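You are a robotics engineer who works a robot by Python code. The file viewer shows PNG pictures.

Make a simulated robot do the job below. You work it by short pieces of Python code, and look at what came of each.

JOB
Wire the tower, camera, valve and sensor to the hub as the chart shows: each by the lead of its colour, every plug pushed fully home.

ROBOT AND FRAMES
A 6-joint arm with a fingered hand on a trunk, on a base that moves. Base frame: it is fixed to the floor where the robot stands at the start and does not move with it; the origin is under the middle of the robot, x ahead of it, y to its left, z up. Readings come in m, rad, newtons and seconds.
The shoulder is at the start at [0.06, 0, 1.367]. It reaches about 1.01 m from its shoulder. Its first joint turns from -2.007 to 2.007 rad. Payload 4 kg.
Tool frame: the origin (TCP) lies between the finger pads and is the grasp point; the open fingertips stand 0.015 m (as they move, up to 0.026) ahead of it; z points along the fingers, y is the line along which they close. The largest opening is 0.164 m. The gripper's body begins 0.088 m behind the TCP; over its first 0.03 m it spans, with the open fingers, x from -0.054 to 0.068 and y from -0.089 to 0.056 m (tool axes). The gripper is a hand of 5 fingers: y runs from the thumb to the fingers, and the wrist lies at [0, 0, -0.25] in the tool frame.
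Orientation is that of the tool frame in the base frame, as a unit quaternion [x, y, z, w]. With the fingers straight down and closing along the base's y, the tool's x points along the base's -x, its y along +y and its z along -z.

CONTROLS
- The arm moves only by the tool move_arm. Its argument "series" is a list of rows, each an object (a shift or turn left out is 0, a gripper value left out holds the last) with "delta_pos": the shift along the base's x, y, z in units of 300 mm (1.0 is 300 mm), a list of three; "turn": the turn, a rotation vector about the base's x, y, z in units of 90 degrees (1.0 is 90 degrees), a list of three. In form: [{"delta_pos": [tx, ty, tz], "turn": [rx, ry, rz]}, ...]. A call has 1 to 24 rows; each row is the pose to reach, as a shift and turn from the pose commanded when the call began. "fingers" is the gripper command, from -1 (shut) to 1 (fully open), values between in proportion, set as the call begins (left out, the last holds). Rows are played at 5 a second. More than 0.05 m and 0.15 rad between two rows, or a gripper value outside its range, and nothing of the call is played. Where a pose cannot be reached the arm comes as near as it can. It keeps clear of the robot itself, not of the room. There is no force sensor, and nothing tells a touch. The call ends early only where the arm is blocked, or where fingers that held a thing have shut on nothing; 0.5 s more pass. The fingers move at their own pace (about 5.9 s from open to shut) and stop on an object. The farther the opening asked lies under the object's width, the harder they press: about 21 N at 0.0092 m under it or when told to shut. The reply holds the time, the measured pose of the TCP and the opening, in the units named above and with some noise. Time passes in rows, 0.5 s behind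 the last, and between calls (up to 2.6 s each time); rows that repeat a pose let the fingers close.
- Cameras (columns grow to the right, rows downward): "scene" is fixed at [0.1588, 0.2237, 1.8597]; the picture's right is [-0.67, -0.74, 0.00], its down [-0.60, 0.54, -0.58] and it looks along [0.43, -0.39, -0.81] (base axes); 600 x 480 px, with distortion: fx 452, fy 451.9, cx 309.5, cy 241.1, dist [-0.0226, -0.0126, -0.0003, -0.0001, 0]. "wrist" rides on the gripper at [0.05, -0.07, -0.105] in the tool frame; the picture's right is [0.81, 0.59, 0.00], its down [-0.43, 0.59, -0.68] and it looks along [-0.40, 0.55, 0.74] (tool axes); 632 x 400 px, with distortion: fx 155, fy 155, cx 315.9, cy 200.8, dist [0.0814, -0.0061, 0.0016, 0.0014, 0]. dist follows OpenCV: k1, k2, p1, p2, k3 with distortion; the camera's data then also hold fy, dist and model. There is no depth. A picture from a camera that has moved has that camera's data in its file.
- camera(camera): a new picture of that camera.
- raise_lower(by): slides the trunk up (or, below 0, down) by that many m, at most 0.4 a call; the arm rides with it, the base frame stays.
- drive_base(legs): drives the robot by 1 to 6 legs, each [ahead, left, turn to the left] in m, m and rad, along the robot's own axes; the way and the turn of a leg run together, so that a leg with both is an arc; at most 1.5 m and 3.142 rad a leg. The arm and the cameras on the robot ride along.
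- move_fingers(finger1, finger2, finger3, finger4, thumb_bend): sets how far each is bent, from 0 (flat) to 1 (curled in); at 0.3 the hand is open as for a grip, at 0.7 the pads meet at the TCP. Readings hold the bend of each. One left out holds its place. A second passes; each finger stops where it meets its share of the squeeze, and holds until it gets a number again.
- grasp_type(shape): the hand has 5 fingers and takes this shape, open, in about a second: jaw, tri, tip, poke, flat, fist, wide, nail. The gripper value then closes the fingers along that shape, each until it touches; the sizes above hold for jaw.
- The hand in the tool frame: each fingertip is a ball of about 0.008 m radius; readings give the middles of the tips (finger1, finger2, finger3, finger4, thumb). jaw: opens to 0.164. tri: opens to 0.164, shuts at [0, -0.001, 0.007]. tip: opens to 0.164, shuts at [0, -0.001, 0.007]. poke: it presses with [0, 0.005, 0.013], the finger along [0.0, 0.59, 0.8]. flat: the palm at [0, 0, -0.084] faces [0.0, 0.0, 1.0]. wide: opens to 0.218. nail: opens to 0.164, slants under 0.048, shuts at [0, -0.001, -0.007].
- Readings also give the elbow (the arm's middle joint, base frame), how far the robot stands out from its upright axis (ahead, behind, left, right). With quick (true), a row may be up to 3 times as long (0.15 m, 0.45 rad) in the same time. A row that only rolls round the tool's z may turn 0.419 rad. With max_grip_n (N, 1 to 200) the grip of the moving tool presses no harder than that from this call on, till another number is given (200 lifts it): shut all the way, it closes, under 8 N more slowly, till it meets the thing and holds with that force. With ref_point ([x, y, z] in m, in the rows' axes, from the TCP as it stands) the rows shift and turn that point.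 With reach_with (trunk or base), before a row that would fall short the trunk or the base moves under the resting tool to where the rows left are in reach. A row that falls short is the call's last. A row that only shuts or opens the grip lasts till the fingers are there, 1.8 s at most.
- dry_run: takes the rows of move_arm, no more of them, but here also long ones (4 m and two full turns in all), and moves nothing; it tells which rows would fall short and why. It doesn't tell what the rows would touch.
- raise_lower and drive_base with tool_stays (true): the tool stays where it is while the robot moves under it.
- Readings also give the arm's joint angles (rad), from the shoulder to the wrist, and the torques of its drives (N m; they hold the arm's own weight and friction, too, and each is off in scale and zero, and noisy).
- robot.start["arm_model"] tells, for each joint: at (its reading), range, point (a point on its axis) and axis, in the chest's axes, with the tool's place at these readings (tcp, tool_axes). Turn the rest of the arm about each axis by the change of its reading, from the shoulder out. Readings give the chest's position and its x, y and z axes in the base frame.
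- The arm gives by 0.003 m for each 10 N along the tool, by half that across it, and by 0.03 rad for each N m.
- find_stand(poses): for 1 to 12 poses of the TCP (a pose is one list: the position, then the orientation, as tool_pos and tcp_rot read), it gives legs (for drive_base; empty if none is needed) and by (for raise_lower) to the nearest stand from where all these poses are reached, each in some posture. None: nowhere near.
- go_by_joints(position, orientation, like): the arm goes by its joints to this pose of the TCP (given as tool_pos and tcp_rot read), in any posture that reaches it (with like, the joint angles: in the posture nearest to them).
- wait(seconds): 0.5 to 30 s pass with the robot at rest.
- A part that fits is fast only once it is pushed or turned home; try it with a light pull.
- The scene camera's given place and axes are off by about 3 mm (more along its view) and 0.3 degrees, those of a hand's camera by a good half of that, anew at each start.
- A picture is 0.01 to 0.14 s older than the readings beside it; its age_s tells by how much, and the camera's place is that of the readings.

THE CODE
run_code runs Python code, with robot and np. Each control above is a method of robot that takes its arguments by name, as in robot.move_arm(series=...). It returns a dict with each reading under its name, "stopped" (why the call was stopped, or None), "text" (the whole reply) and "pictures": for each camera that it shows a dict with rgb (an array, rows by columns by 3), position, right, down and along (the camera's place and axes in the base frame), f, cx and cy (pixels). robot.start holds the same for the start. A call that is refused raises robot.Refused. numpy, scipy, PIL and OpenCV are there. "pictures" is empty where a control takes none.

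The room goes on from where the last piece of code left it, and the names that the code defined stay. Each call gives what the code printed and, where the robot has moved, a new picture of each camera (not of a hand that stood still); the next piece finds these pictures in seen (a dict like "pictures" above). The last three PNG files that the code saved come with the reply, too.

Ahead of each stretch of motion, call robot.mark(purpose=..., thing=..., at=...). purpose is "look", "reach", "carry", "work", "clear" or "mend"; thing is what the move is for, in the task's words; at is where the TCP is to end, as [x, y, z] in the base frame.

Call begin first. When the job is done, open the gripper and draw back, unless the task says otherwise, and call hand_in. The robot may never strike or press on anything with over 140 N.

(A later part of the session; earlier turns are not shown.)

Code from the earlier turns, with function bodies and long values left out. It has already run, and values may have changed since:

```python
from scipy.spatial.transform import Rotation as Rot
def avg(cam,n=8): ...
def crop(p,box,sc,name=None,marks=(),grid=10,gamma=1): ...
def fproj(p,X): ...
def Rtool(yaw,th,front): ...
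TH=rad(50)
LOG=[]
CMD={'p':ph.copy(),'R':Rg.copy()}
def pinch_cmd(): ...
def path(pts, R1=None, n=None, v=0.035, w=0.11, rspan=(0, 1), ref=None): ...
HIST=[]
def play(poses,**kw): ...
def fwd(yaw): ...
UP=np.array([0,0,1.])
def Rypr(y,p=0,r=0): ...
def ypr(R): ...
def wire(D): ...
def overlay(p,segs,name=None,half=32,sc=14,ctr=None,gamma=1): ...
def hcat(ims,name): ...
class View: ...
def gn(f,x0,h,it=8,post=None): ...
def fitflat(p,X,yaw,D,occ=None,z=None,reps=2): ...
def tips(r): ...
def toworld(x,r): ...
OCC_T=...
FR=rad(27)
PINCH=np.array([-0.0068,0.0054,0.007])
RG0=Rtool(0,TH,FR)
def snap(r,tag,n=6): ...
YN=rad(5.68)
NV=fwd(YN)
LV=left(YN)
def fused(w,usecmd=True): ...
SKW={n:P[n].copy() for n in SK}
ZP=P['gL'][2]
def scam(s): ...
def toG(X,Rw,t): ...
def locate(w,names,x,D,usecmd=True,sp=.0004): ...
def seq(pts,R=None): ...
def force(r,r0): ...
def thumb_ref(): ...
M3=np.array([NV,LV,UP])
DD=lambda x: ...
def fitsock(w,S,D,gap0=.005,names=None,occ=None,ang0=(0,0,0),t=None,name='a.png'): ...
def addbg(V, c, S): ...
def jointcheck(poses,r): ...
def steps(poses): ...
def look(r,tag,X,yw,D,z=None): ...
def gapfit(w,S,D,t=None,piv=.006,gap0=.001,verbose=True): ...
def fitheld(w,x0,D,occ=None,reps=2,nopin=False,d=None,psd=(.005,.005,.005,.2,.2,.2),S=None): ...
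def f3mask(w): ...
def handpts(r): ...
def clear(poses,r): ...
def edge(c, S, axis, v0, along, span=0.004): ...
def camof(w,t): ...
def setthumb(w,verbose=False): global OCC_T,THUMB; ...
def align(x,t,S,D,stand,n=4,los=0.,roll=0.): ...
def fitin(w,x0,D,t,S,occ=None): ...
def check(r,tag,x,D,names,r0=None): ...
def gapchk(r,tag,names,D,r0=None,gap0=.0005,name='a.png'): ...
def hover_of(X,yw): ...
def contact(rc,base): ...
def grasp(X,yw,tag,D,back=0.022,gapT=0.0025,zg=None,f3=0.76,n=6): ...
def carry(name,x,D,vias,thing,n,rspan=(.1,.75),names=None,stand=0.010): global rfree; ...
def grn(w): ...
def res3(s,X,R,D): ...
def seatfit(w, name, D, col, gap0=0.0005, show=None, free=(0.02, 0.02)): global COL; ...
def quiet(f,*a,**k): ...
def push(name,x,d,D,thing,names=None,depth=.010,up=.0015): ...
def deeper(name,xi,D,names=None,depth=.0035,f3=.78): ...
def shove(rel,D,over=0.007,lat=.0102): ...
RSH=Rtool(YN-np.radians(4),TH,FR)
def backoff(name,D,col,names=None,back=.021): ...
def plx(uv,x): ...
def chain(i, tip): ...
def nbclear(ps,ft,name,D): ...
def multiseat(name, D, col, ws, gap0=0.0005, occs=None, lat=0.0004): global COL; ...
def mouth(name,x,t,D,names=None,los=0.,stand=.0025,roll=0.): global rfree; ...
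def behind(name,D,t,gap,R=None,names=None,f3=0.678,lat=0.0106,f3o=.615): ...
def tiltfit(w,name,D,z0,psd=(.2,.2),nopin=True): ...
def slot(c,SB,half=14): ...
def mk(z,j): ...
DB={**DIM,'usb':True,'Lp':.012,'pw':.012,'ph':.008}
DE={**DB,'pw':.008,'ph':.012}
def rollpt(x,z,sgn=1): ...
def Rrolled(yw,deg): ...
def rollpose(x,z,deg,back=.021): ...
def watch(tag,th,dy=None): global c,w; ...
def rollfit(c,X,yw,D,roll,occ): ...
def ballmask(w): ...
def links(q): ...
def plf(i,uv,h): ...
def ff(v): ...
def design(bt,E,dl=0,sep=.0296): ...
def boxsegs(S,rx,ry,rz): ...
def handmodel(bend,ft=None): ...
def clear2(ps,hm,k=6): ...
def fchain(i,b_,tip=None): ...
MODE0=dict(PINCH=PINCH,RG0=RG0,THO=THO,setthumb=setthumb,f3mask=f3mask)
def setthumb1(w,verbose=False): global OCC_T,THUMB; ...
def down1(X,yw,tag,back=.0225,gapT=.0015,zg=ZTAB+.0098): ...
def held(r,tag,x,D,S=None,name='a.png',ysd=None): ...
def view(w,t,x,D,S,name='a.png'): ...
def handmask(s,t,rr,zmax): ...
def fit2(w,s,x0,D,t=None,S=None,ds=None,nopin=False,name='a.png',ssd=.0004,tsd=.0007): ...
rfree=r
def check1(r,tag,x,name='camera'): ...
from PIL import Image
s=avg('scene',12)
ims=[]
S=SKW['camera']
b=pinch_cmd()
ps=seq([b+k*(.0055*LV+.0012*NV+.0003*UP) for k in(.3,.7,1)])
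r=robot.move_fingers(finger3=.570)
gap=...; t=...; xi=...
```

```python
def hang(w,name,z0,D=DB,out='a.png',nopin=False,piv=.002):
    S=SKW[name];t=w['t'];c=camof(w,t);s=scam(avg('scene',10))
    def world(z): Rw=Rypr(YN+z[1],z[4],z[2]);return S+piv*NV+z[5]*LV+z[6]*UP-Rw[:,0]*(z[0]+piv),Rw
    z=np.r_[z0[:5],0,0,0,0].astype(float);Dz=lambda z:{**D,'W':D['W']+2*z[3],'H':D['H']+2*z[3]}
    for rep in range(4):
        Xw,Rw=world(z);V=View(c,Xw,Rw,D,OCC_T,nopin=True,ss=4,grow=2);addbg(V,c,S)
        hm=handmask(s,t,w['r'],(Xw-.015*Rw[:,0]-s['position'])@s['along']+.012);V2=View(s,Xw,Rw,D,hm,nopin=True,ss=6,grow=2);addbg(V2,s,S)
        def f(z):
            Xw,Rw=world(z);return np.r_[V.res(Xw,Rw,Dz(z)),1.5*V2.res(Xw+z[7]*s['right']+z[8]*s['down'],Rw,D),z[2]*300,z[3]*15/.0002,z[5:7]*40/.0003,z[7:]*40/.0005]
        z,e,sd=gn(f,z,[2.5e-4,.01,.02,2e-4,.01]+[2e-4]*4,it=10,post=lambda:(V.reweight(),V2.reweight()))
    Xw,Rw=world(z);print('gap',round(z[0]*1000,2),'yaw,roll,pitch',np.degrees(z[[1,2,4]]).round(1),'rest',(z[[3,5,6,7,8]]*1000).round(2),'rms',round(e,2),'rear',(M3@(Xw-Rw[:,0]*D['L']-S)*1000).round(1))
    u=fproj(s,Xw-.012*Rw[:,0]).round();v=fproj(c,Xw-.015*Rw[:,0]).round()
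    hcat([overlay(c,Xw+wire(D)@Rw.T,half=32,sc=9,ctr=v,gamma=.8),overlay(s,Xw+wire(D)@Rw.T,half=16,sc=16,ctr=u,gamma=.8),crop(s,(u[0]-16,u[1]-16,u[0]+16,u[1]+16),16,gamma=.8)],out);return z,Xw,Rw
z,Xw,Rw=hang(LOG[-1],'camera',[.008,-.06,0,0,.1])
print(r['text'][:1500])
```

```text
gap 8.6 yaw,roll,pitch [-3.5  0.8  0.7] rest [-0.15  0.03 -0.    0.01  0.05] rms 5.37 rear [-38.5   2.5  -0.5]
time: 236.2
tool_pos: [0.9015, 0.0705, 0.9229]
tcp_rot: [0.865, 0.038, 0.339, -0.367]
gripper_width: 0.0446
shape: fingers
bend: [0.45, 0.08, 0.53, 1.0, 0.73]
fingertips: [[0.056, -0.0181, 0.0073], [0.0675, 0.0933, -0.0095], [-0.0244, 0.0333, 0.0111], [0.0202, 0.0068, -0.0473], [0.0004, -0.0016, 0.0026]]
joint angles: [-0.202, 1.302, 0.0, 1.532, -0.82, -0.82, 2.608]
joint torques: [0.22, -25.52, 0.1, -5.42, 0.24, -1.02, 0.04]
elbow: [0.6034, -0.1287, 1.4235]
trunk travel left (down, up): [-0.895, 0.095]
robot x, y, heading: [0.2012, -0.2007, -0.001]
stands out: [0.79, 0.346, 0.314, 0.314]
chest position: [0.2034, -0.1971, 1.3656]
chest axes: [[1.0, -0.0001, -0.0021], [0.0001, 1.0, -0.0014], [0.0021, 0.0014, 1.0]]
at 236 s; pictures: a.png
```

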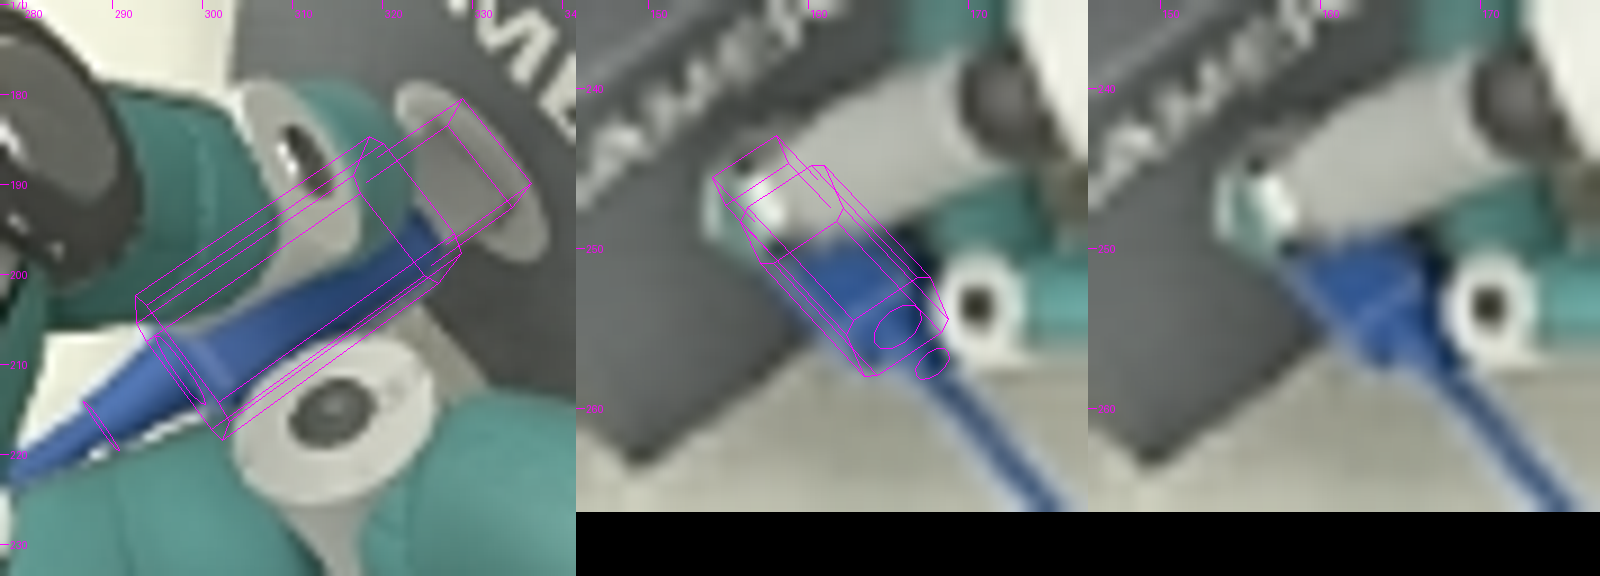

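```python
last=None
for h in HIST[-60:]:
    if h['bend']!=last: print(h['time'],h['bend'],np.array(h['fingertips'])[[2,4]].tolist());last=h['bend']
print(np.degrees([TH,FR]),(M3@RSH).round(3),(M3@Rtool(YN,TH,FR)).round(3))
rv=Rot.from_matrix(RSH@CMD['R'].T).as_rotvec();print(np.degrees(M3@rv))
```

```text
82.8 [0.15, 0.08, 0.58, 1.0, 0.69] [[-0.0191, 0.0264, 0.0063], [0.0, -0.0111, 0.0061]]
86.0 [0.15, 0.08, 0.61, 1.0, 0.69] [[-0.0127, 0.0247, 0.006], [0.0, -0.0111, 0.0061]]
88.6 [0.15, 0.08, 0.67, 1.0, 0.69] [[-0.0163, 0.0067, 0.0059], [0.0003, -0.0085, 0.0076]]
91.5 [0.15, 0.08, 0.6, 1.0, 0.69] [[-0.0169, 0.0229, 0.0061], [-0.0005, -0.0105, 0.0064]]
97.9 [0.15, 0.08, 0.64, 1.0, 0.69] [[-0.0101, 0.0167, 0.008], [0.0001, -0.01, 0.0056]]
102.2 [0.15, 0.08, 0.65, 1.0, 0.68] [[-0.0112, 0.0142, 0.0075], [-0.0005, -0.0114, 0.0063]]
106.4 [0.15, 0.08, 0.61, 1.0, 0.69] [[-0.0153, 0.0222, 0.007], [-0.0006, -0.0102, 0.0079]]
108.5 [0.15, 0.08, 0.68, 1.0, 0.69] [[-0.0083, 0.0082, 0.0066], [-0.0006, -0.0112, 0.0067]]
116.0 [0.15, 0.08, 0.6, 1.0, 0.68] [[-0.016, 0.0227, 0.0057], [-0.0004, -0.0102, 0.0056]]
123.6 [0.15, 0.08, 0.64, 1.0, 0.69] [[-0.0107, 0.0164, 0.0084], [-0.0006, -0.01, 0.0059]]
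126.1 [0.15, 0.08, 0.64, 1.0, 0.68] [[-0.0113, 0.0157, 0.008], [-0.0002, -0.0087, 0.0064]]
128.4 [0.15, 0.08, 0.64, 1.0, 0.69] [[-0.0109, 0.0147, 0.0077], [0.0, -0.0099, 0.006]]
133.2 [0.15, 0.08, 0.61, 1.0, 0.66] [[-0.0165, 0.0213, 0.0066], [-0.0006, -0.0161, 0.0076]]
136.2 [0.15, 0.08, 0.69, 1.0, 0.69] [[-0.0073, 0.0074, 0.0061], [-0.0008, -0.0118, 0.0068]]
137.2 [0.15, 0.08, 0.67, 1.0, 0.72] [[-0.0081, 0.0118, 0.0071], [-0.0009, -0.0044, 0.0041]]
141.2 [0.15, 0.08, 0.6, 1.0, 0.68] [[-0.0162, 0.0229, 0.0065], [-0.0012, -0.0129, 0.007]]
149.0 [0.15, 0.08, 0.6, 1.0, 0.69] [[-0.0162, 0.0229, 0.0065], [-0.0007, -0.0103, 0.007]]
156.0 [0.15, 0.08, 0.65, 1.0, 0.69] [[-0.0093, 0.0161, 0.008], [-0.0007, -0.0118, 0.0071]]
161.4 [0.15, 0.08, 0.61, 1.0, 0.69] [[-0.0151, 0.0207, 0.0068], [-0.0007, -0.0096, 0.0071]]
163.6 [0.15, 0.08, 0.65, 1.0, 0.7] [[-0.0124, 0.0106, 0.007], [-0.0003, -0.0119, 0.0088]]
164.6 [0.15, 0.08, 0.66, 1.0, 0.66] [[-0.014, 0.0096, 0.0064], [0.0002, -0.0127, 0.0054]]
165.5 [0.15, 0.08, 0.65, 1.0, 0.7] [[-0.0134, 0.012, 0.0093], [-0.0001, -0.0084, 0.0083]]
167.9 [0.15, 0.08, 0.62, 1.0, 0.69] [[-0.013, 0.0198, 0.0071], [-0.0003, -0.01, 0.0064]]
174.4 [0.15, 0.08, 0.6, 1.0, 0.69] [[-0.0158, 0.0217, 0.0072], [-0.0003, -0.01, 0.0064]]
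180.1 [0.15, 0.08, 0.64, 1.0, 0.68] [[-0.0104, 0.0163, 0.0076], [0.0, -0.0105, 0.0062]]
186.2 [0.15, 0.08, 0.62, 1.0, 0.69] [[-0.0139, 0.0187, 0.0081], [0.0, -0.0092, 0.0071]]
188.5 [0.15, 0.08, 0.67, 1.0, 0.69] [[-0.0084, 0.0118, 0.0066], [0.0001, -0.0089, 0.0072]]
189.5 [0.15, 0.08, 0.68, 1.0, 0.68] [[-0.0092, 0.009, 0.0058], [0.0002, -0.0119, 0.0067]]
190.5 [0.15, 0.08, 0.66, 1.0, 0.69] [[-0.0089, 0.0118, 0.0066], [-0.0004, -0.0086, 0.006]]
195.1 [0.15, 0.08, 0.59, 1.0, 0.69] [[-0.0181, 0.0256, 0.0064], [-0.0001, -0.01, 0.0067]]
198.2 [0.15, 0.08, 0.67, 1.0, 0.69] [[-0.0085, 0.0116, 0.007], [-0.0001, -0.01, 0.0067]]
203.9 [0.15, 0.08, 0.59, 1.0, 0.69] [[-0.0185, 0.0243, 0.0068], [-0.0001, -0.01, 0.0067]]
207.6 [0.15, 0.08, 0.61, 1.0, 0.69] [[-0.0149, 0.0225, 0.0078], [-0.0001, -0.01, 0.0067]]
210.3 [0.15, 0.08, 0.61, 1.0, 0.68] [[-0.0149, 0.0209, 0.0077], [-0.0001, -0.0107, 0.0059]]
213.9 [0.45, 0.08, 0.61, 1.0, 0.69] [[-0.0149, 0.0209, 0.0077], [-0.0001, -0.0107, 0.0059]]
218.7 [0.45, 0.08, 0.54, 1.0, 0.76] [[-0.0241, 0.032, 0.0068], [-0.0001, 0.0033, -0.0018]]
221.8 [0.45, 0.08, 0.59, 1.0, 0.75] [[-0.018, 0.02, 0.0125], [-0.0002, -0.0008, 0.0026]]
234.1 [0.45, 0.08, 0.59, 1.0, 0.74] [[-0.0186, 0.0176, 0.0129], [-0.0005, -0.0009, 0.0021]]
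234.9 [0.45, 0.08, 0.59, 1.0, 0.75] [[-0.0186, 0.0176, 0.0129], [0.0, 0.0006, 0.0025]]
[50. 27.] [[ 0.603  0.229  0.764]
 [ 0.413 -0.909 -0.053]
 [ 0.683  0.348 -0.643]] [[ 0.573  0.292  0.766]
 [ 0.454 -0.891 -0.   ]
 [ 0.683  0.348 -0.643]]
[-56.8365 -11.9228  -2.5439]
at 236 s; pictures: none, as the robot has not moved
```

```python
robot.mark(purpose='reach',thing='shoulder of the blue plug in the camera',at=(S-.0485*NV+.0135*LV-RSH@(MODE0['PINCH']+MODE0['RG0'].T@MODE0['THO'])).tolist())
r=robot.move_fingers(thumb_bend=.695)
globals().update(MODE0);tips(r)
w=snap(r,'camera open');setthumb(w);t=locate(w,['camera'],toG(S-.0086*NV,Rypr(YN),fused(w)),DB,False,.0006);w['t']=t
z,Xw,Rw=hang(w,'camera',z)
ref=thumb_ref();th0=M3@(CMD['p']+CMD['R']@ref-S);print(th0*1000)
Q=lambda a,b_,c_:S+(a*NV+b_*LV+c_*UP)/1000
ps=path([Q(-44,th0[1]*1000,th0[2]*1000),Q(-54,18,11),Q(-53,16,2.5),Q(-49,14,-.3)],RSH,n=14,ref=ref,rspan=(.25,.92));steps(ps);jointcheck(ps,r);hm=handmodel(r['bend'],r['fingertips'])
for k in range(0,14,2): clear2(ps[k:k+2],hm,3)
def plugclear(ps,hm,Xw,Rw,D,cord=.08,k=3):
    res={}
    for p_,R_ in ps:
        for nm,c_,rr in hm:
            q=Rw.T@(p_+R_@c_-Xw)
            db=np.linalg.norm(np.maximum(np.abs(q+[D['L']/2,0,0])-[D['L']/2,D['W']/2,D['H']/2],0))-rr;dc=np.linalg.norm(q-[np.clip(q[0],-D['L']-cord,-D['L']),0,0])-rr-.003
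            res[nm,'body']=min(res.get((nm,'body'),9),db);res[nm,'cord']=min(res.get((nm,'cord'),9),dc)
    print('plug',[(a,b_,round(float(v)*1000,1)) for (a,b_),v in sorted(res.items(),key=lambda a:a[1])[:k]])
for k in range(0,14,2): plugclear(ps[k:k+2],hm,Xw,Rw,DB)
```

```text
f3 [ -1.7 -28.9  -1.5] thumb [-0.5 15.1  0.5] f4 [-25.7  11.   53.8] [0.45, 0.08, 0.56, 1.0, 0.69] None
camera open 118
thumb [-0.6 17.  -0.8]
locate [ 0.5  -0.67  0.09 -0.04 -0.04 -0.05] [0.3 0.1] [np.float64(9.7)]
gap 8.64 yaw,roll,pitch [-3.7 -0.8  0.9] rest [-0.04  0.02  0.02 -0.04  0.02] rms 4.64 rear [-38.6   2.6  -0.6]
[-17.1191  16.6059  19.1415]
14 rows; max step 0.005 0.1346489432508453
q min [-0.56  1.15  1.54 -0.82 -0.84  0.88  0.  ] max [-0.2   1.3   1.75  0.69 -0.59  2.61  0.  ] step [0.05 0.04 0.05 0.23 0.07 0.25 0.  ]
clear [('f1.1', 'lens', 2.0), ('f1.2', 'lens', 2.2), ('f1.0', 'post', 3.8)]
clear [('f1.1', 'lens', 2.2), ('f1.2', 'lens', 4.1), ('f1.0', 'camera', 5.1)]
clear [('f1.1', 'lens', 3.2), ('f1.0', 'camera', 6.7), ('f1.2', 'lens', 7.8)]
clear [('f1.0', 'camera', 10.1), ('f1.1', 'lens', 10.5), ('f1.0', 'lens', 18.7)]
clear [('f1.0', 'camera', 12.9), ('f1.1', 'camera', 29.4), ('f1.1', 'lens', 30.5)]
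clear [('f1.0', 'camera', 12.9), ('f1.1', 'camera', 26.0), ('f2.0', 'camhead', 28.1)]
clear [('f1.0', 'camera', 9.4), ('f1.1', 'camera', 21.4), ('f2.0', 'camhead', 26.0)]
plug [('f3.0', 'body', 2.8), ('th.0', 'body', 3.7), ('f3.0', 'cord', 12.0)]
plug [('f3.0', 'body', 2.9), ('th.0', 'body', 3.5), ('f3.0', 'cord', 10.5)]
plug [('f3.0', 'body', 3.0), ('th.0', 'body', 3.7), ('f3.0', 'cord', 10.9)]
plug [('th.0', 'body', 5.7), ('f3.0', 'body', 10.1), ('th.0', 'cord', 10.8)]
plug [('th.0', 'cord', 5.9), ('th.0', 'body', 9.0), ('f4.2', 'cord', 10.3)]
plug [('th.0', 'cord', 0.4), ('f4.2', 'cord', 2.8), ('th.0', 'body', 7.4)]
plug [('th.0', 'cord', -2.1), ('f4.2', 'cord', 0.2), ('th.0', 'body', 3.1)]
at 237 s; pictures: scene, wrist, a.png
```

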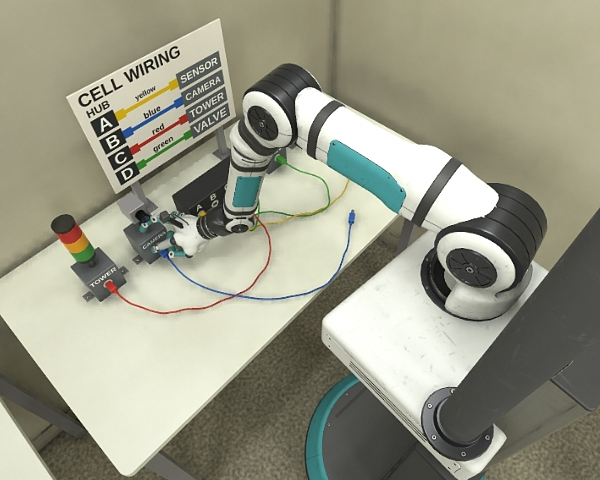

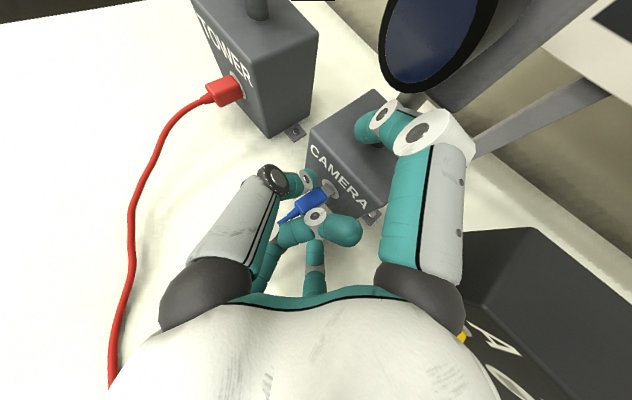

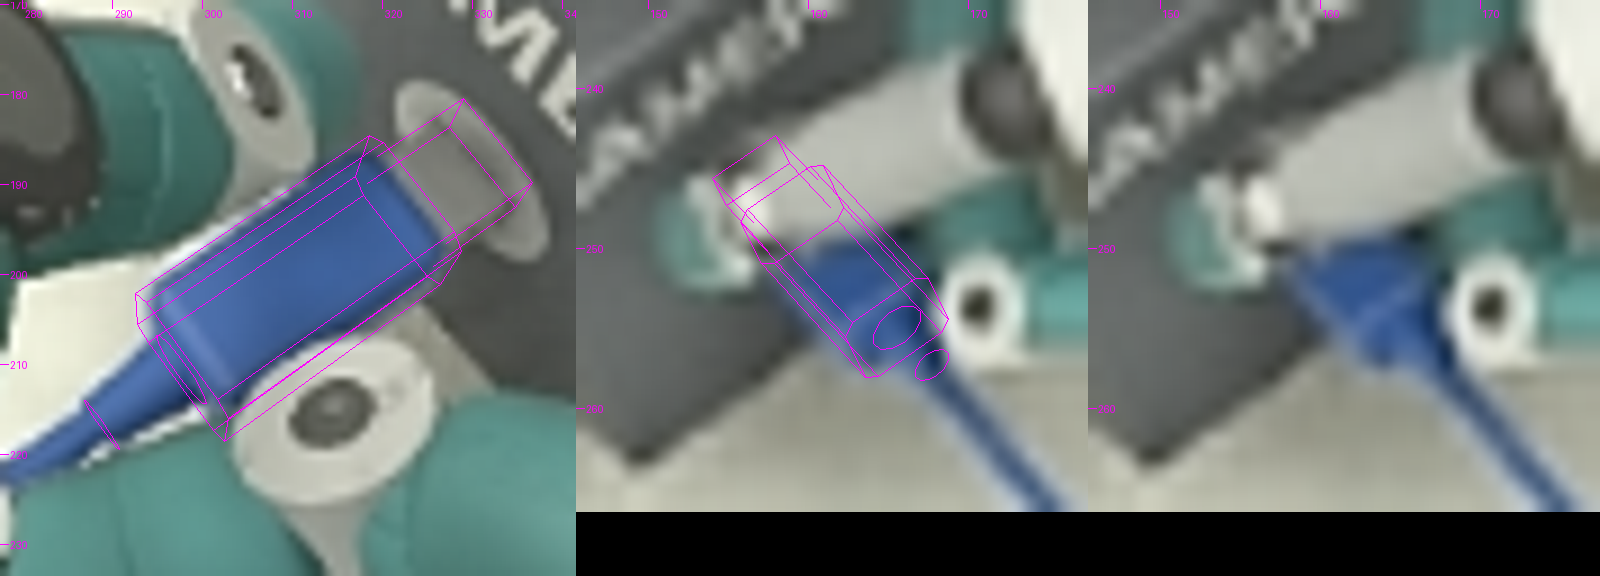

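```python
ps=path([Q(-44,th0[1]*1000-.5,th0[2]*1000),Q(-54,19,11),Q(-53,17,2.5),Q(-48.5,14.5,-.3)],RSH,n=14,ref=ref,rspan=(.25,.92))
r=play(ps);r=robot.move_fingers(finger1=.15,finger3=.672);tips(r);rfree=r
w=snap(r,'camera behind');setthumb(w);t=locate(w,['camera'],toG(Xw,Rw,fused(w)),DB);w['t']=t
z,Xw,Rw=hang(w,'camera',z);rel=M3@(t[0]+t[1]@thumb_ref()-S);print('thumb rel',(rel*1000).round(1),'f3 rel',(M3@(t[0]+t[1]@r['fingertips'][2]-S)*1000).round(1))
```

```text
t 240.2 stopped None err mm [-0.5 -0.9 -0.6] rot err [0.0022 0.0014 0.0022] tq [-0.62, -24.9, -0.08, -5.37, -0.05, -0.98, 0.07]
f3 [  0.7 -11.8   0.1] thumb [-1.  16.8 -0.8] f4 [-25.7  11.   53.8] [0.29, 0.08, 0.63, 1.0, 0.69] None
camera behind 119
thumb [-0.8 17.  -0.6]
locate [-0.34 -0.65  0.11 -0.05 -0.03 -0.31] [-0.   0.6] [np.float64(5.6)]
code15:68: RuntimeWarning: Mean of empty slice.
  s.m=m;u=(U[m]-U[m].mean())/s.w*2;v=(V[m]-V[m].mean())/s.h*2;s.bg=np.stack([u*0+1,u,v,u*u,u*v,v*v],1)
gap 9.06 yaw,roll,pitch [-3.7  0.3  1.8] rest [-0.04  0.03 -0.05 -0.    0.  ] rms 3.86 rear [-39.    2.7  -1.4]
thumb rel [-50.1  13.9  -0.1] f3 rel [-50.5 -15.    0.6]
at 241 s; pictures: scene, wrist, a.png
```

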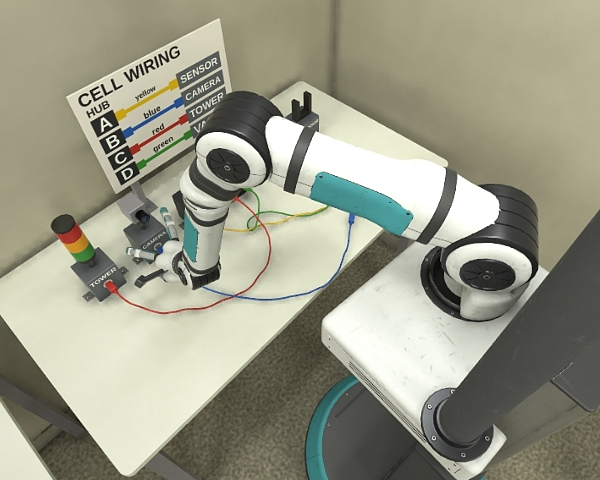

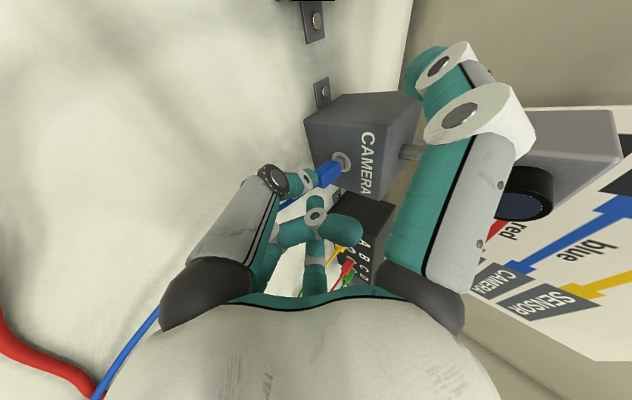

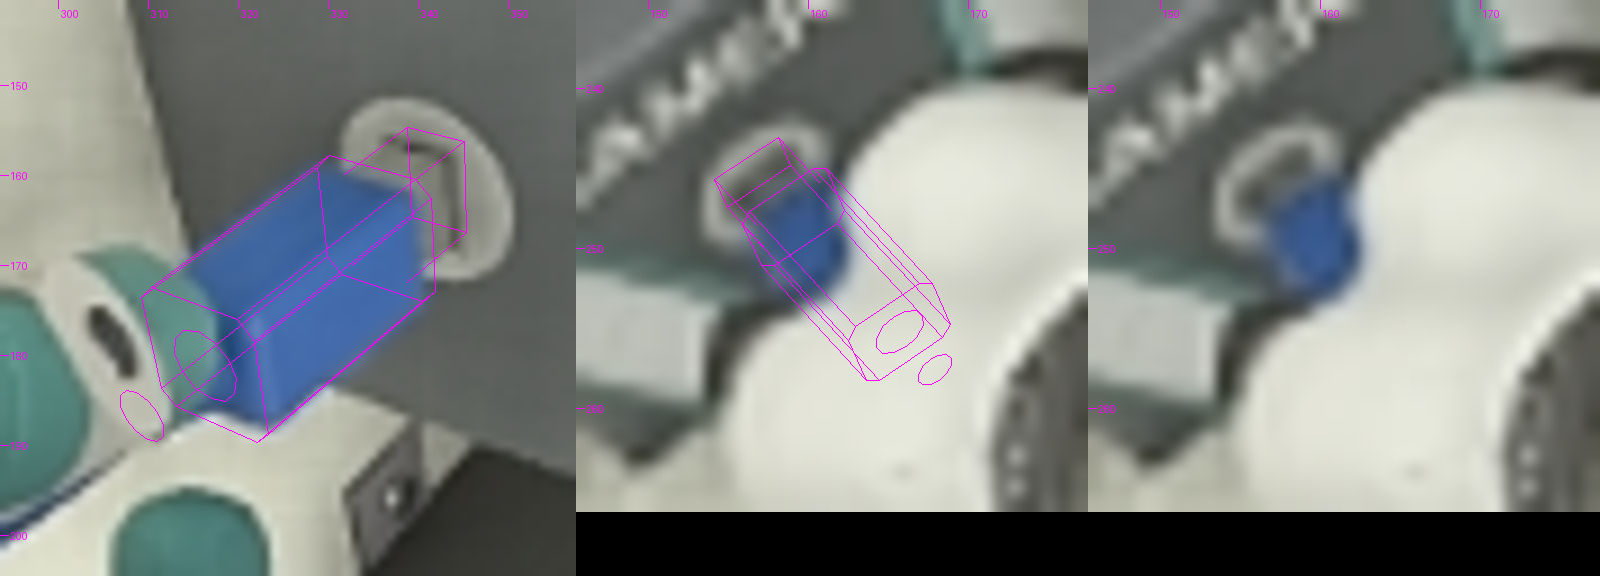

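```python
c_=robot.camera(camera='wrist');print(c_['text'][:900])
```

```text
taken
at 241 s; pictures: none, as the robot has not moved
```

```python
w2=avg('wrist',4)
hcat([crop(l,(220,0,560,320),1.5) if False else Image.fromarray(np.clip(l['rgb'][0:320,220:580],0,255).astype('uint8')).resize((540,480),Image.LANCZOS) for l in(LOG[-1],w2,LOG[90])],'a.png')
```

```text
at 241 s; pictures: a.png
```

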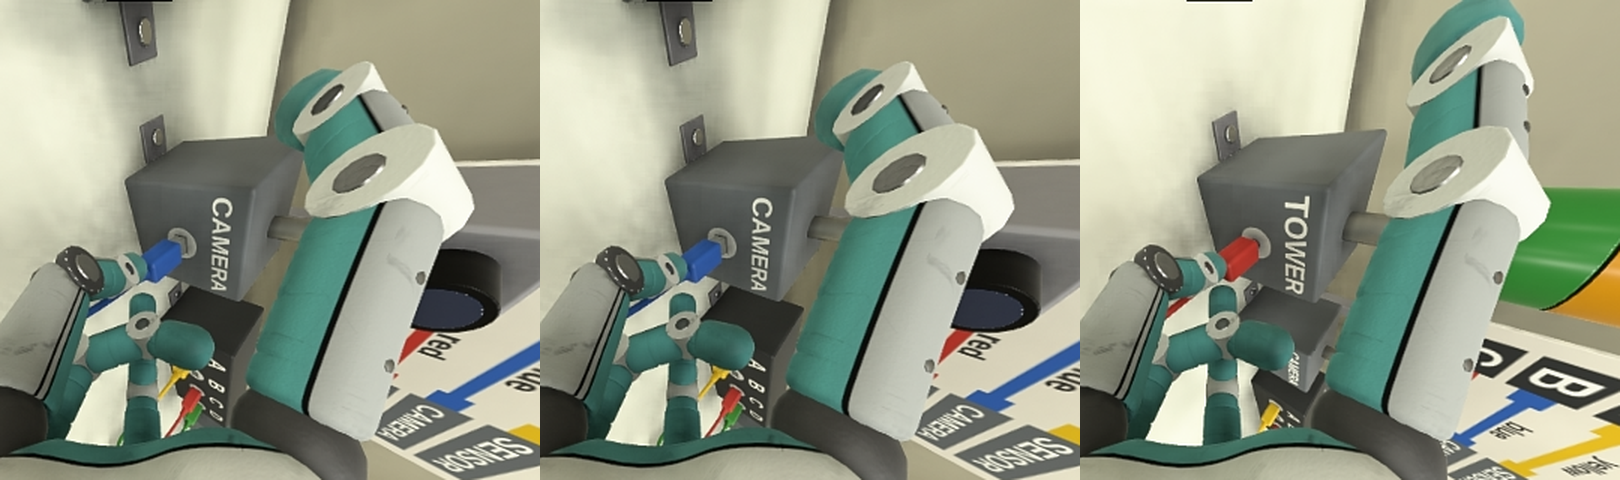

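```python
r=robot.move_fingers(finger3=.674);tips(r);rfree=r
w=snap(r,'camera behind2');setthumb(w);t=locate(w,['camera'],toG(Xw,Rw,fused(w)),DB);w['t']=t
z,Xw,Rw=tiltfit(w,'camera',DB,z[:5]);rel=M3@(t[0]+t[1]@thumb_ref()-S);print('thumb rel',(rel*1000).round(1),'f3 rel',(M3@(t[0]+t[1]@r['fingertips'][2]-S)*1000).round(1));view(w,t,toG(Xw,Rw,t),DB,S)
clear2([(t[0]+.024*NV,t[1])],handmodel(r['bend'],r['fingertips']))
```

```text
f3 [ 0.4 -7.1  0.9] thumb [-1.  16.8 -0.8] f4 [-25.7  11.   53.8] [0.16, 0.08, 0.67, 1.0, 0.69] None
camera behind2 120
thumb [-0.8 17.  -0.6]
locate [-0.32 -0.66  0.16 -0.05 -0.05 -0.32] [0.  0.6] [np.float64(6.4)]
gap 9.08 yaw,roll,pitch [-3.7 -0.5  2. ] bloom -0.05 rms 3.86 rear [-39.    2.6  -1.4]
thumb rel [-50.1  13.8  -0. ] f3 rel [-50.5 -10.4   1.5]
clear [('f2.1', 'lens', 18.3), ('th.0', 'camera', 18.3), ('f3.0', 'camera', 18.5), ('f2.0', 'camhead', 19.0), ('f2.1', 'camhead', 19.1), ('f2.2', 'lens', 20.9)]
at 243 s; pictures: scene, wrist, a.png
```

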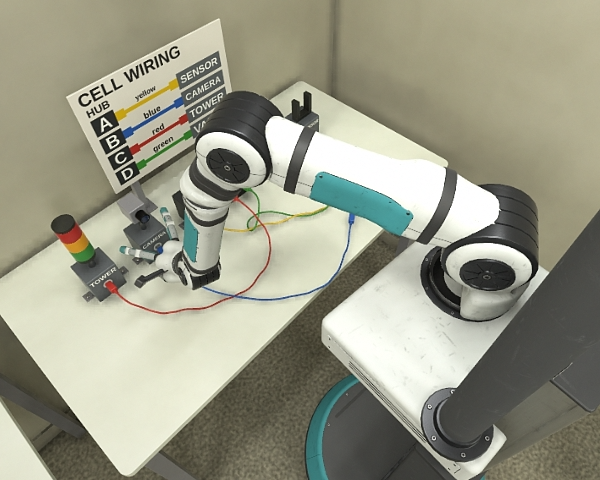

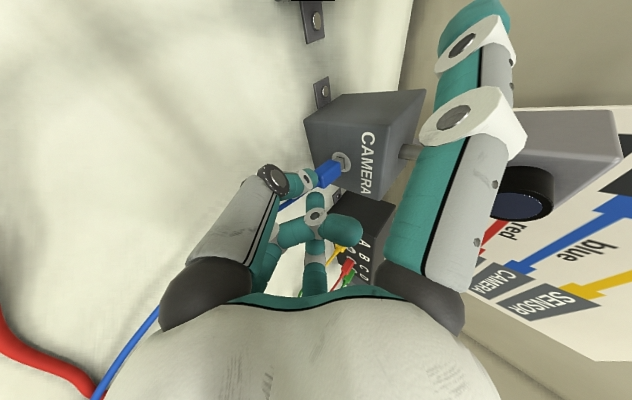

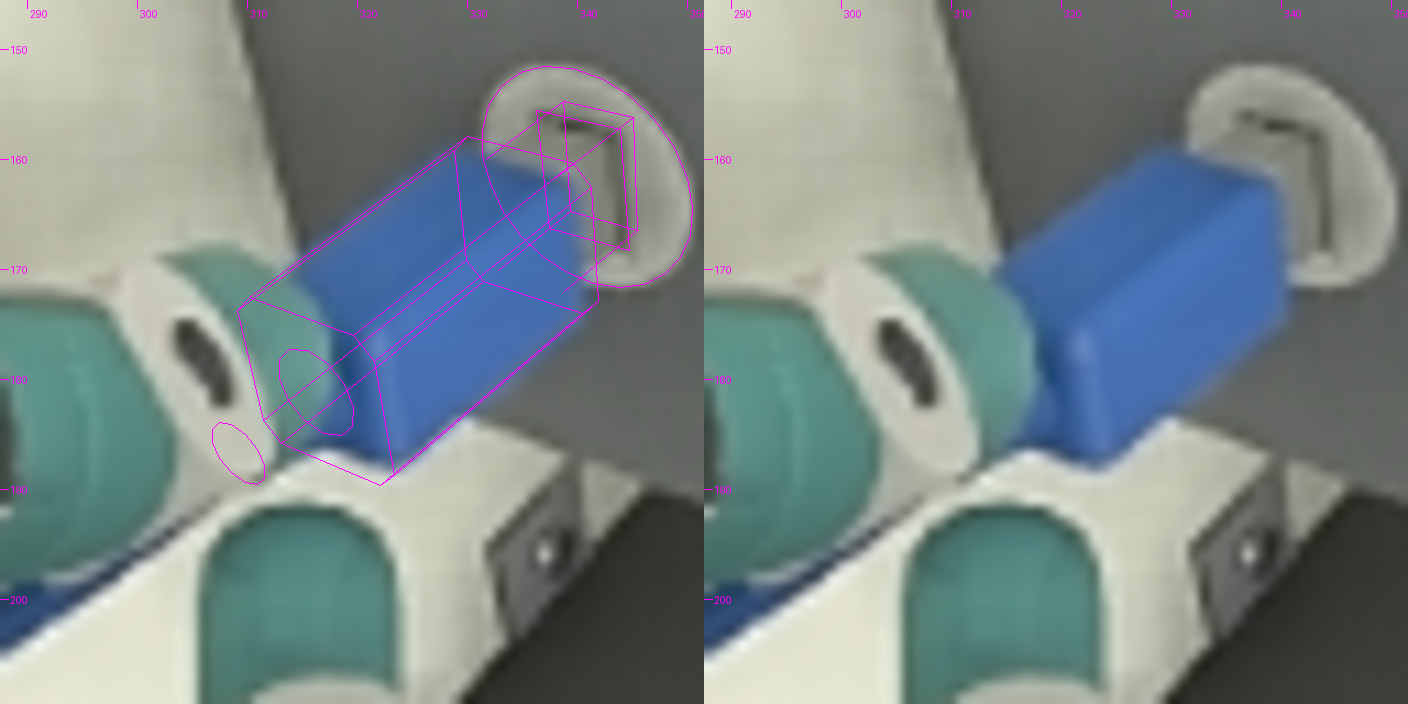

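```python
b=pinch_cmd();TQ=lambda a,b_,c_:b+M3.T@(np.array([a,b_,c_])/1000-rel)
ps=seq([TQ(-47,14.4,-1.6),TQ(-44.3,14.3,-1.6),TQ(-41.5,13.7,-1.1),TQ(-38.5,12.9,-.4),TQ(-35.5,12.2,.2)])
robot.mark(purpose='work',thing='blue plug home in the camera',at=(ps[-1][0]+.006*NV).tolist())
r=play(ps);tips(r);force(r,rfree)
w=snap(r,'camera half');setthumb(w);t=locate(w,['camera'],toG(S-.004*NV,Rypr(YN),fused(w,False)),DB,False,.0006);w['t']=t
z,Xw,Rw=tiltfit(w,'camera',DB,[.004,0,0,0,0]);print('thumb rel',(M3@(t[0]+t[1]@thumb_ref()-S)*1000).round(1),'f3 rel',(M3@(t[0]+t[1]@r['fingertips'][2]-S)*1000).round(1));view(w,t,toG(Xw,Rw,t),DB,S)
```

```text
t 244.3 stopped None err mm [-4.8 -0.6 -0.9] rot err [-0.0013  0.008   0.0017] tq [1.07, -28.64, 0.0, -10.12, -0.2, -2.1, 0.01]
f3 [ 0.3 -5.9  1.8] thumb [-0.8 17.  -0.2] f4 [-25.7  11.   53.8] [0.15, 0.08, 0.67, 1.0, 0.69] None
force by hand N (in,left,up) [ 9.  -0.2 -1.5] res [ 1.5  2.4  3.5 -3.1 -1.3 -0.4]
camera half 121
thumb [-0.8 17.3 -0.8]
locate [-0.06 -0.22  0.13 -0.01 -0.02 -0.04] [0.  0.1] [np.float64(4.3)]
gap 5.29 yaw,roll,pitch [0.5 0.5 4.8] bloom 0.09 rms 3.61 rear [-35.2  -0.3  -3. ]
thumb rel [-40.5  13.1  -0.5] f3 rel [-40.9 -10.1   2.1]
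at 244 s; pictures: scene, wrist, a.png
```

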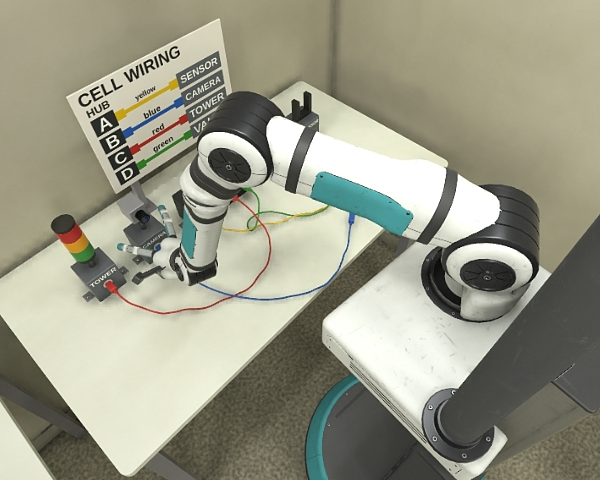

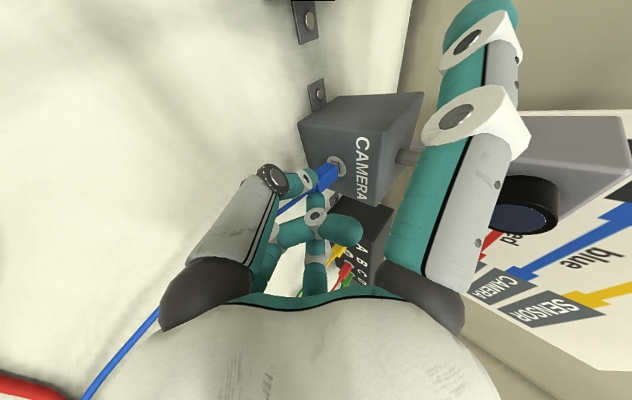

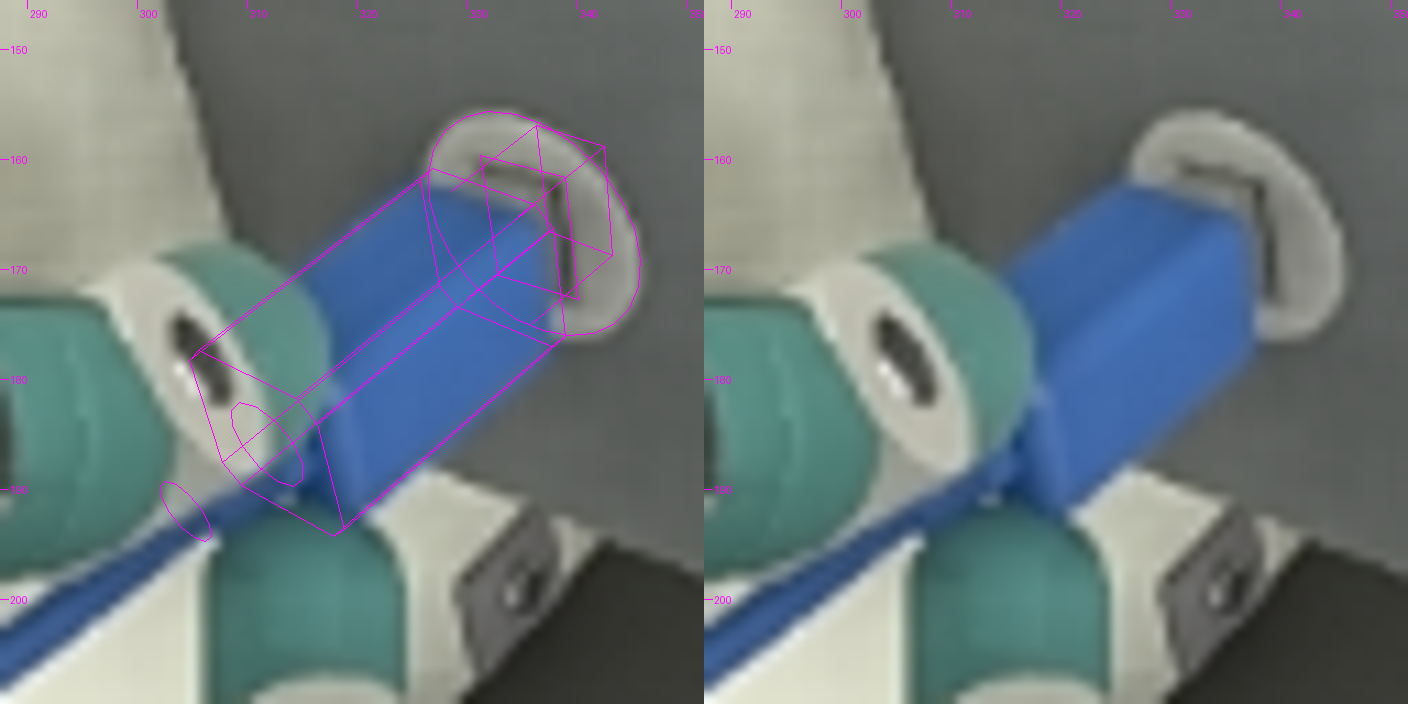

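```python
ps=seq([TQ(-33.5,12.0,1.2),TQ(-30,11.7,1.8),TQ(-26.5,11.4,2.0),TQ(-23.5,11.2,2.0)])
r=play(ps);z,t=gapchk(r,'camera home',['camera'],DB,rfree);z2=tiltfit(LOG[-1],'camera',DB,[z[0],0,0,0,0]);quiet(seatfit,LOG[-1],'camera',DB,'b')
```

```text
t 245.5 stopped None err mm [-7.5 -1.5  1.1] rot err [-0.0031  0.0109 -0.0012] tq [2.17, -28.44, 0.06, -11.5, -0.46, -2.1, 0.04]
f3 [-2.2 -5.3 -2. ] thumb [-0.7 20.2 -3. ] f4 [-25.7  11.   53.8] [0.15, 0.08, 0.67, 1.0, 0.69] None
force by hand N (in,left,up) [15.3  0.6 -6.4] res [ 0.5  2.9  2.6 -2.4 -1.4 -0.6]
camera home 122
thumb [-0.5 19.8 -2.7]
locate [-0.32 -0.63  0.19 -0.03 -0.01 -0.08] [0.  0.2] [np.float64(4.0)]
camera home GAP 0.49 yaw,roll [-1.3  1.5] bloom 0.07 rms 3.4
thumb rel [-30.   13.3   0.9] f3 rel [-33.4 -11.7   1.7]
gap -0.41 yaw,roll,pitch [1.6 0.9 3.4] bloom 0.05 rms 3.3 rear [-29.5  -0.8  -1.8]
camera home camera SEAT gap -0.04 yaw,roll,pitch [0.2 0.6 2. ] bloom 0.05 rms 3.4
at 245 s; pictures: scene, wrist, a.png
```

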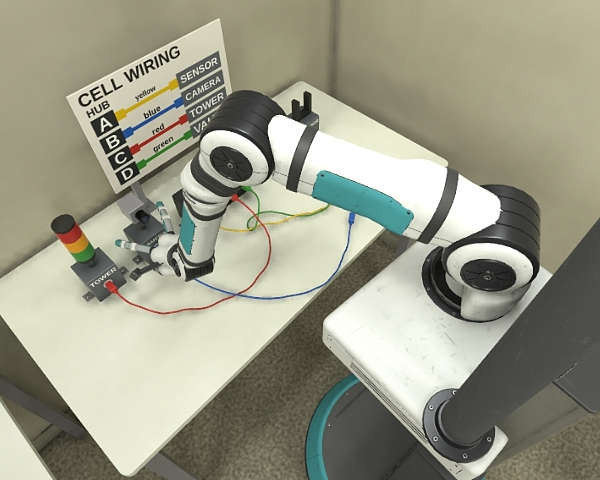

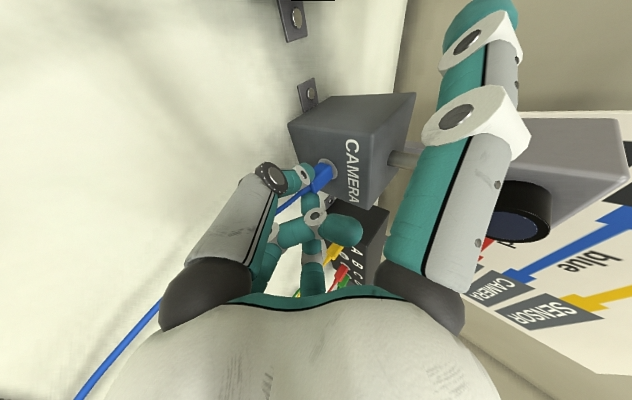

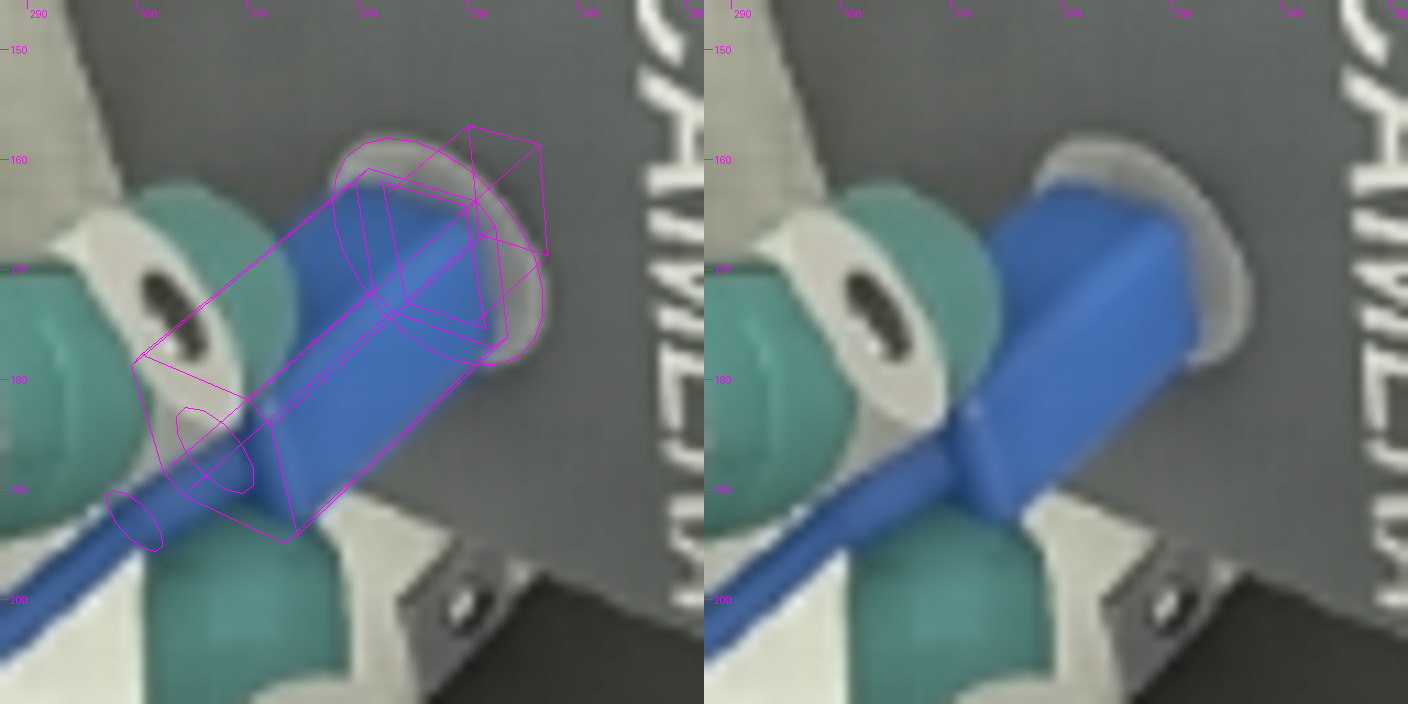

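```python
r,t=backoff('camera',DB,'b',back=.022);tiltfit(LOG[-1],'camera',DB,[.0003,0,0,0,0]);o=multiseat('camera',DB,'b',[LOG[-1]])
```

```text
t 246.4 stopped None err mm [ 0.1 -0.2  0.2] rot err [0.0005 0.0009 0.0014] tq [-0.4, -24.73, 0.02, -5.62, 0.06, -0.82, 0.12]
f3 [ 0.8 -6.5  2.9] thumb [-1.8 15.6  0.2] f4 [-25.7  11.   53.8] [0.15, 0.08, 0.67, 1.0, 0.68] None
force by hand N (in,left,up) [ 0.8 -0.  -1.5] res [ 0.9  1.5  2.  -1.8 -0.8 -1.2]
camera free 123
thumb [-1.7 16.9  0.2]
locate [ 0.26 -0.24  0.57 -0.   -0.12 -0.05] [0.2 0.1] [np.float64(4.5)]
camera free GAP -0.15 yaw,roll [-0.4 -0.5] bloom 0.13 rms 3.7
thumb rel [-46.1  11.2   2.1] f3 rel [-45.2 -12.3   4.7]
camera free camera SEAT gap -0.33 yaw,roll,pitch [ 0.1 -1.   0.5] bloom 0.13 rms 3.7
gap -0.22 yaw,roll,pitch [-0.3 -0.5  0.5] bloom 0.12 rms 3.68 rear [-29.8   0.2  -0.3]
camera ['camera free'] gap -0.54 yaw,roll,pitch [ 0.1 -0.1  0.6] left,up [-0.14  0.01] bloom 0.14 rms 3.7
at 246 s; pictures: scene, wrist, a.png
```

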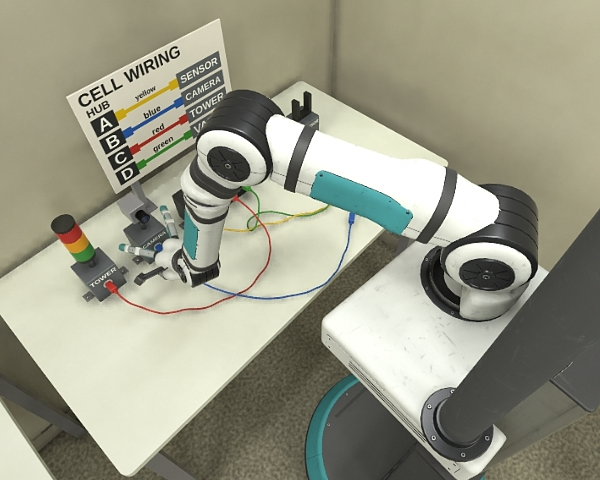

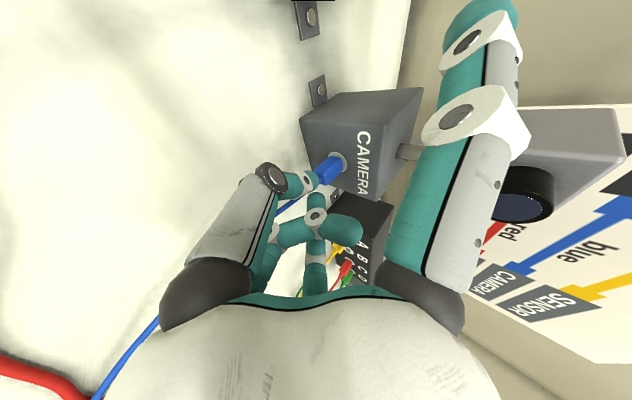

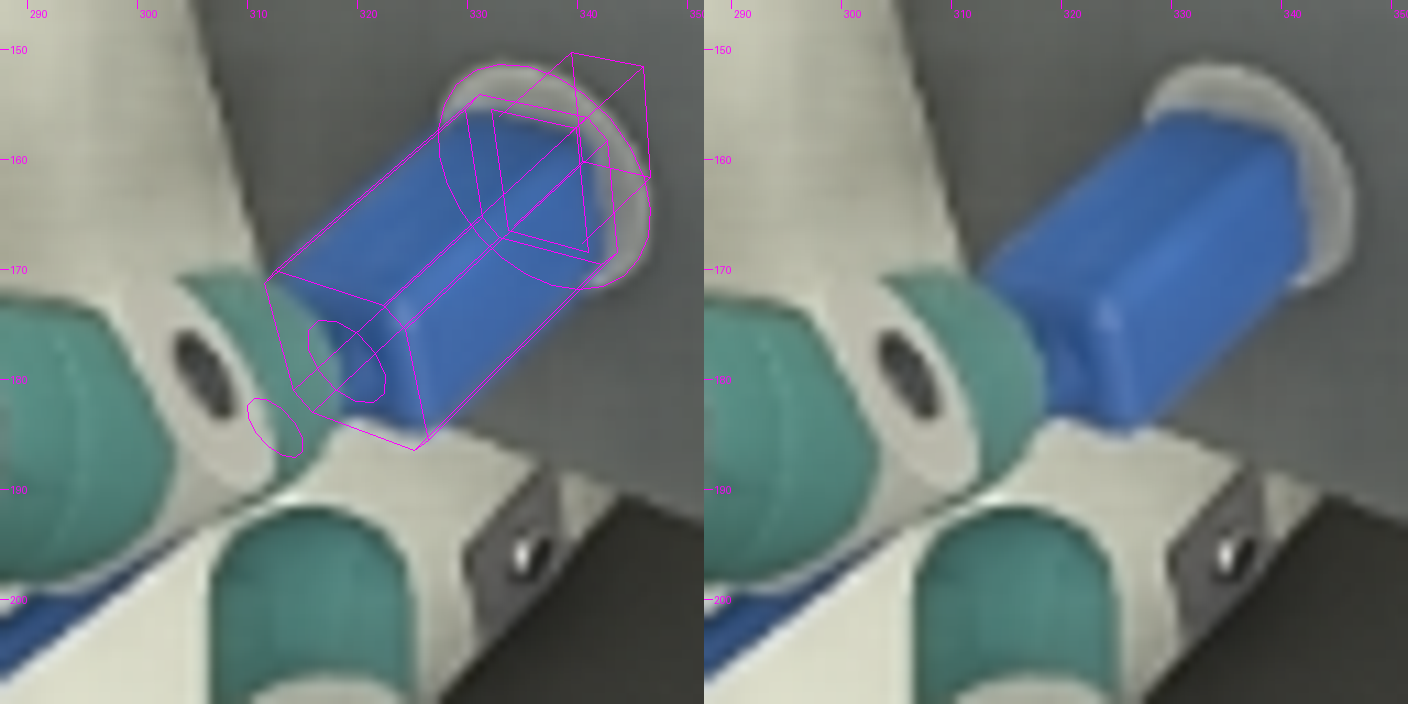

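```python
s_old=scam(s);s_new=scam(avg('scene',12))
Xb=np.array([.680,-.406,ZP]);yb=np.radians(-52);ims=[]
for D_ in (DE,DB):
    o=fitflat(s_old,Xb,yb,D_,None,ZP,reps=3);print(o[0],np.degrees(o[1]),o[2])
Xb,yb,_=fitflat(s_old,Xb,yb,DE,None,ZP,reps=3)
u=fproj(s_old,Xb-.012*fwd(yb)).round()
hcat([overlay(s_old,Xb+wire(DE)@Rypr(yb).T,half=18,sc=14,ctr=u),crop(s_old,(u[0]-18,u[1]-18,u[0]+18,u[1]+18),14),overlay(s_new,Xb+wire(DE)@Rypr(yb).T,half=18,sc=14,ctr=u)],'a.png')
Image.fromarray(np.clip(s_new['rgb'][110:400,40:420],0,255).astype('uint8')).resize((1330,1015),Image.LANCZOS).save('b.png')
```

```text
[ 0.6796 -0.4056  0.8688] -51.54766701163185 4.2648635700753115
[ 0.68   -0.4063  0.8688] -51.77724499024427 4.662772721581063
at 246 s; pictures: a.png, b.png
```

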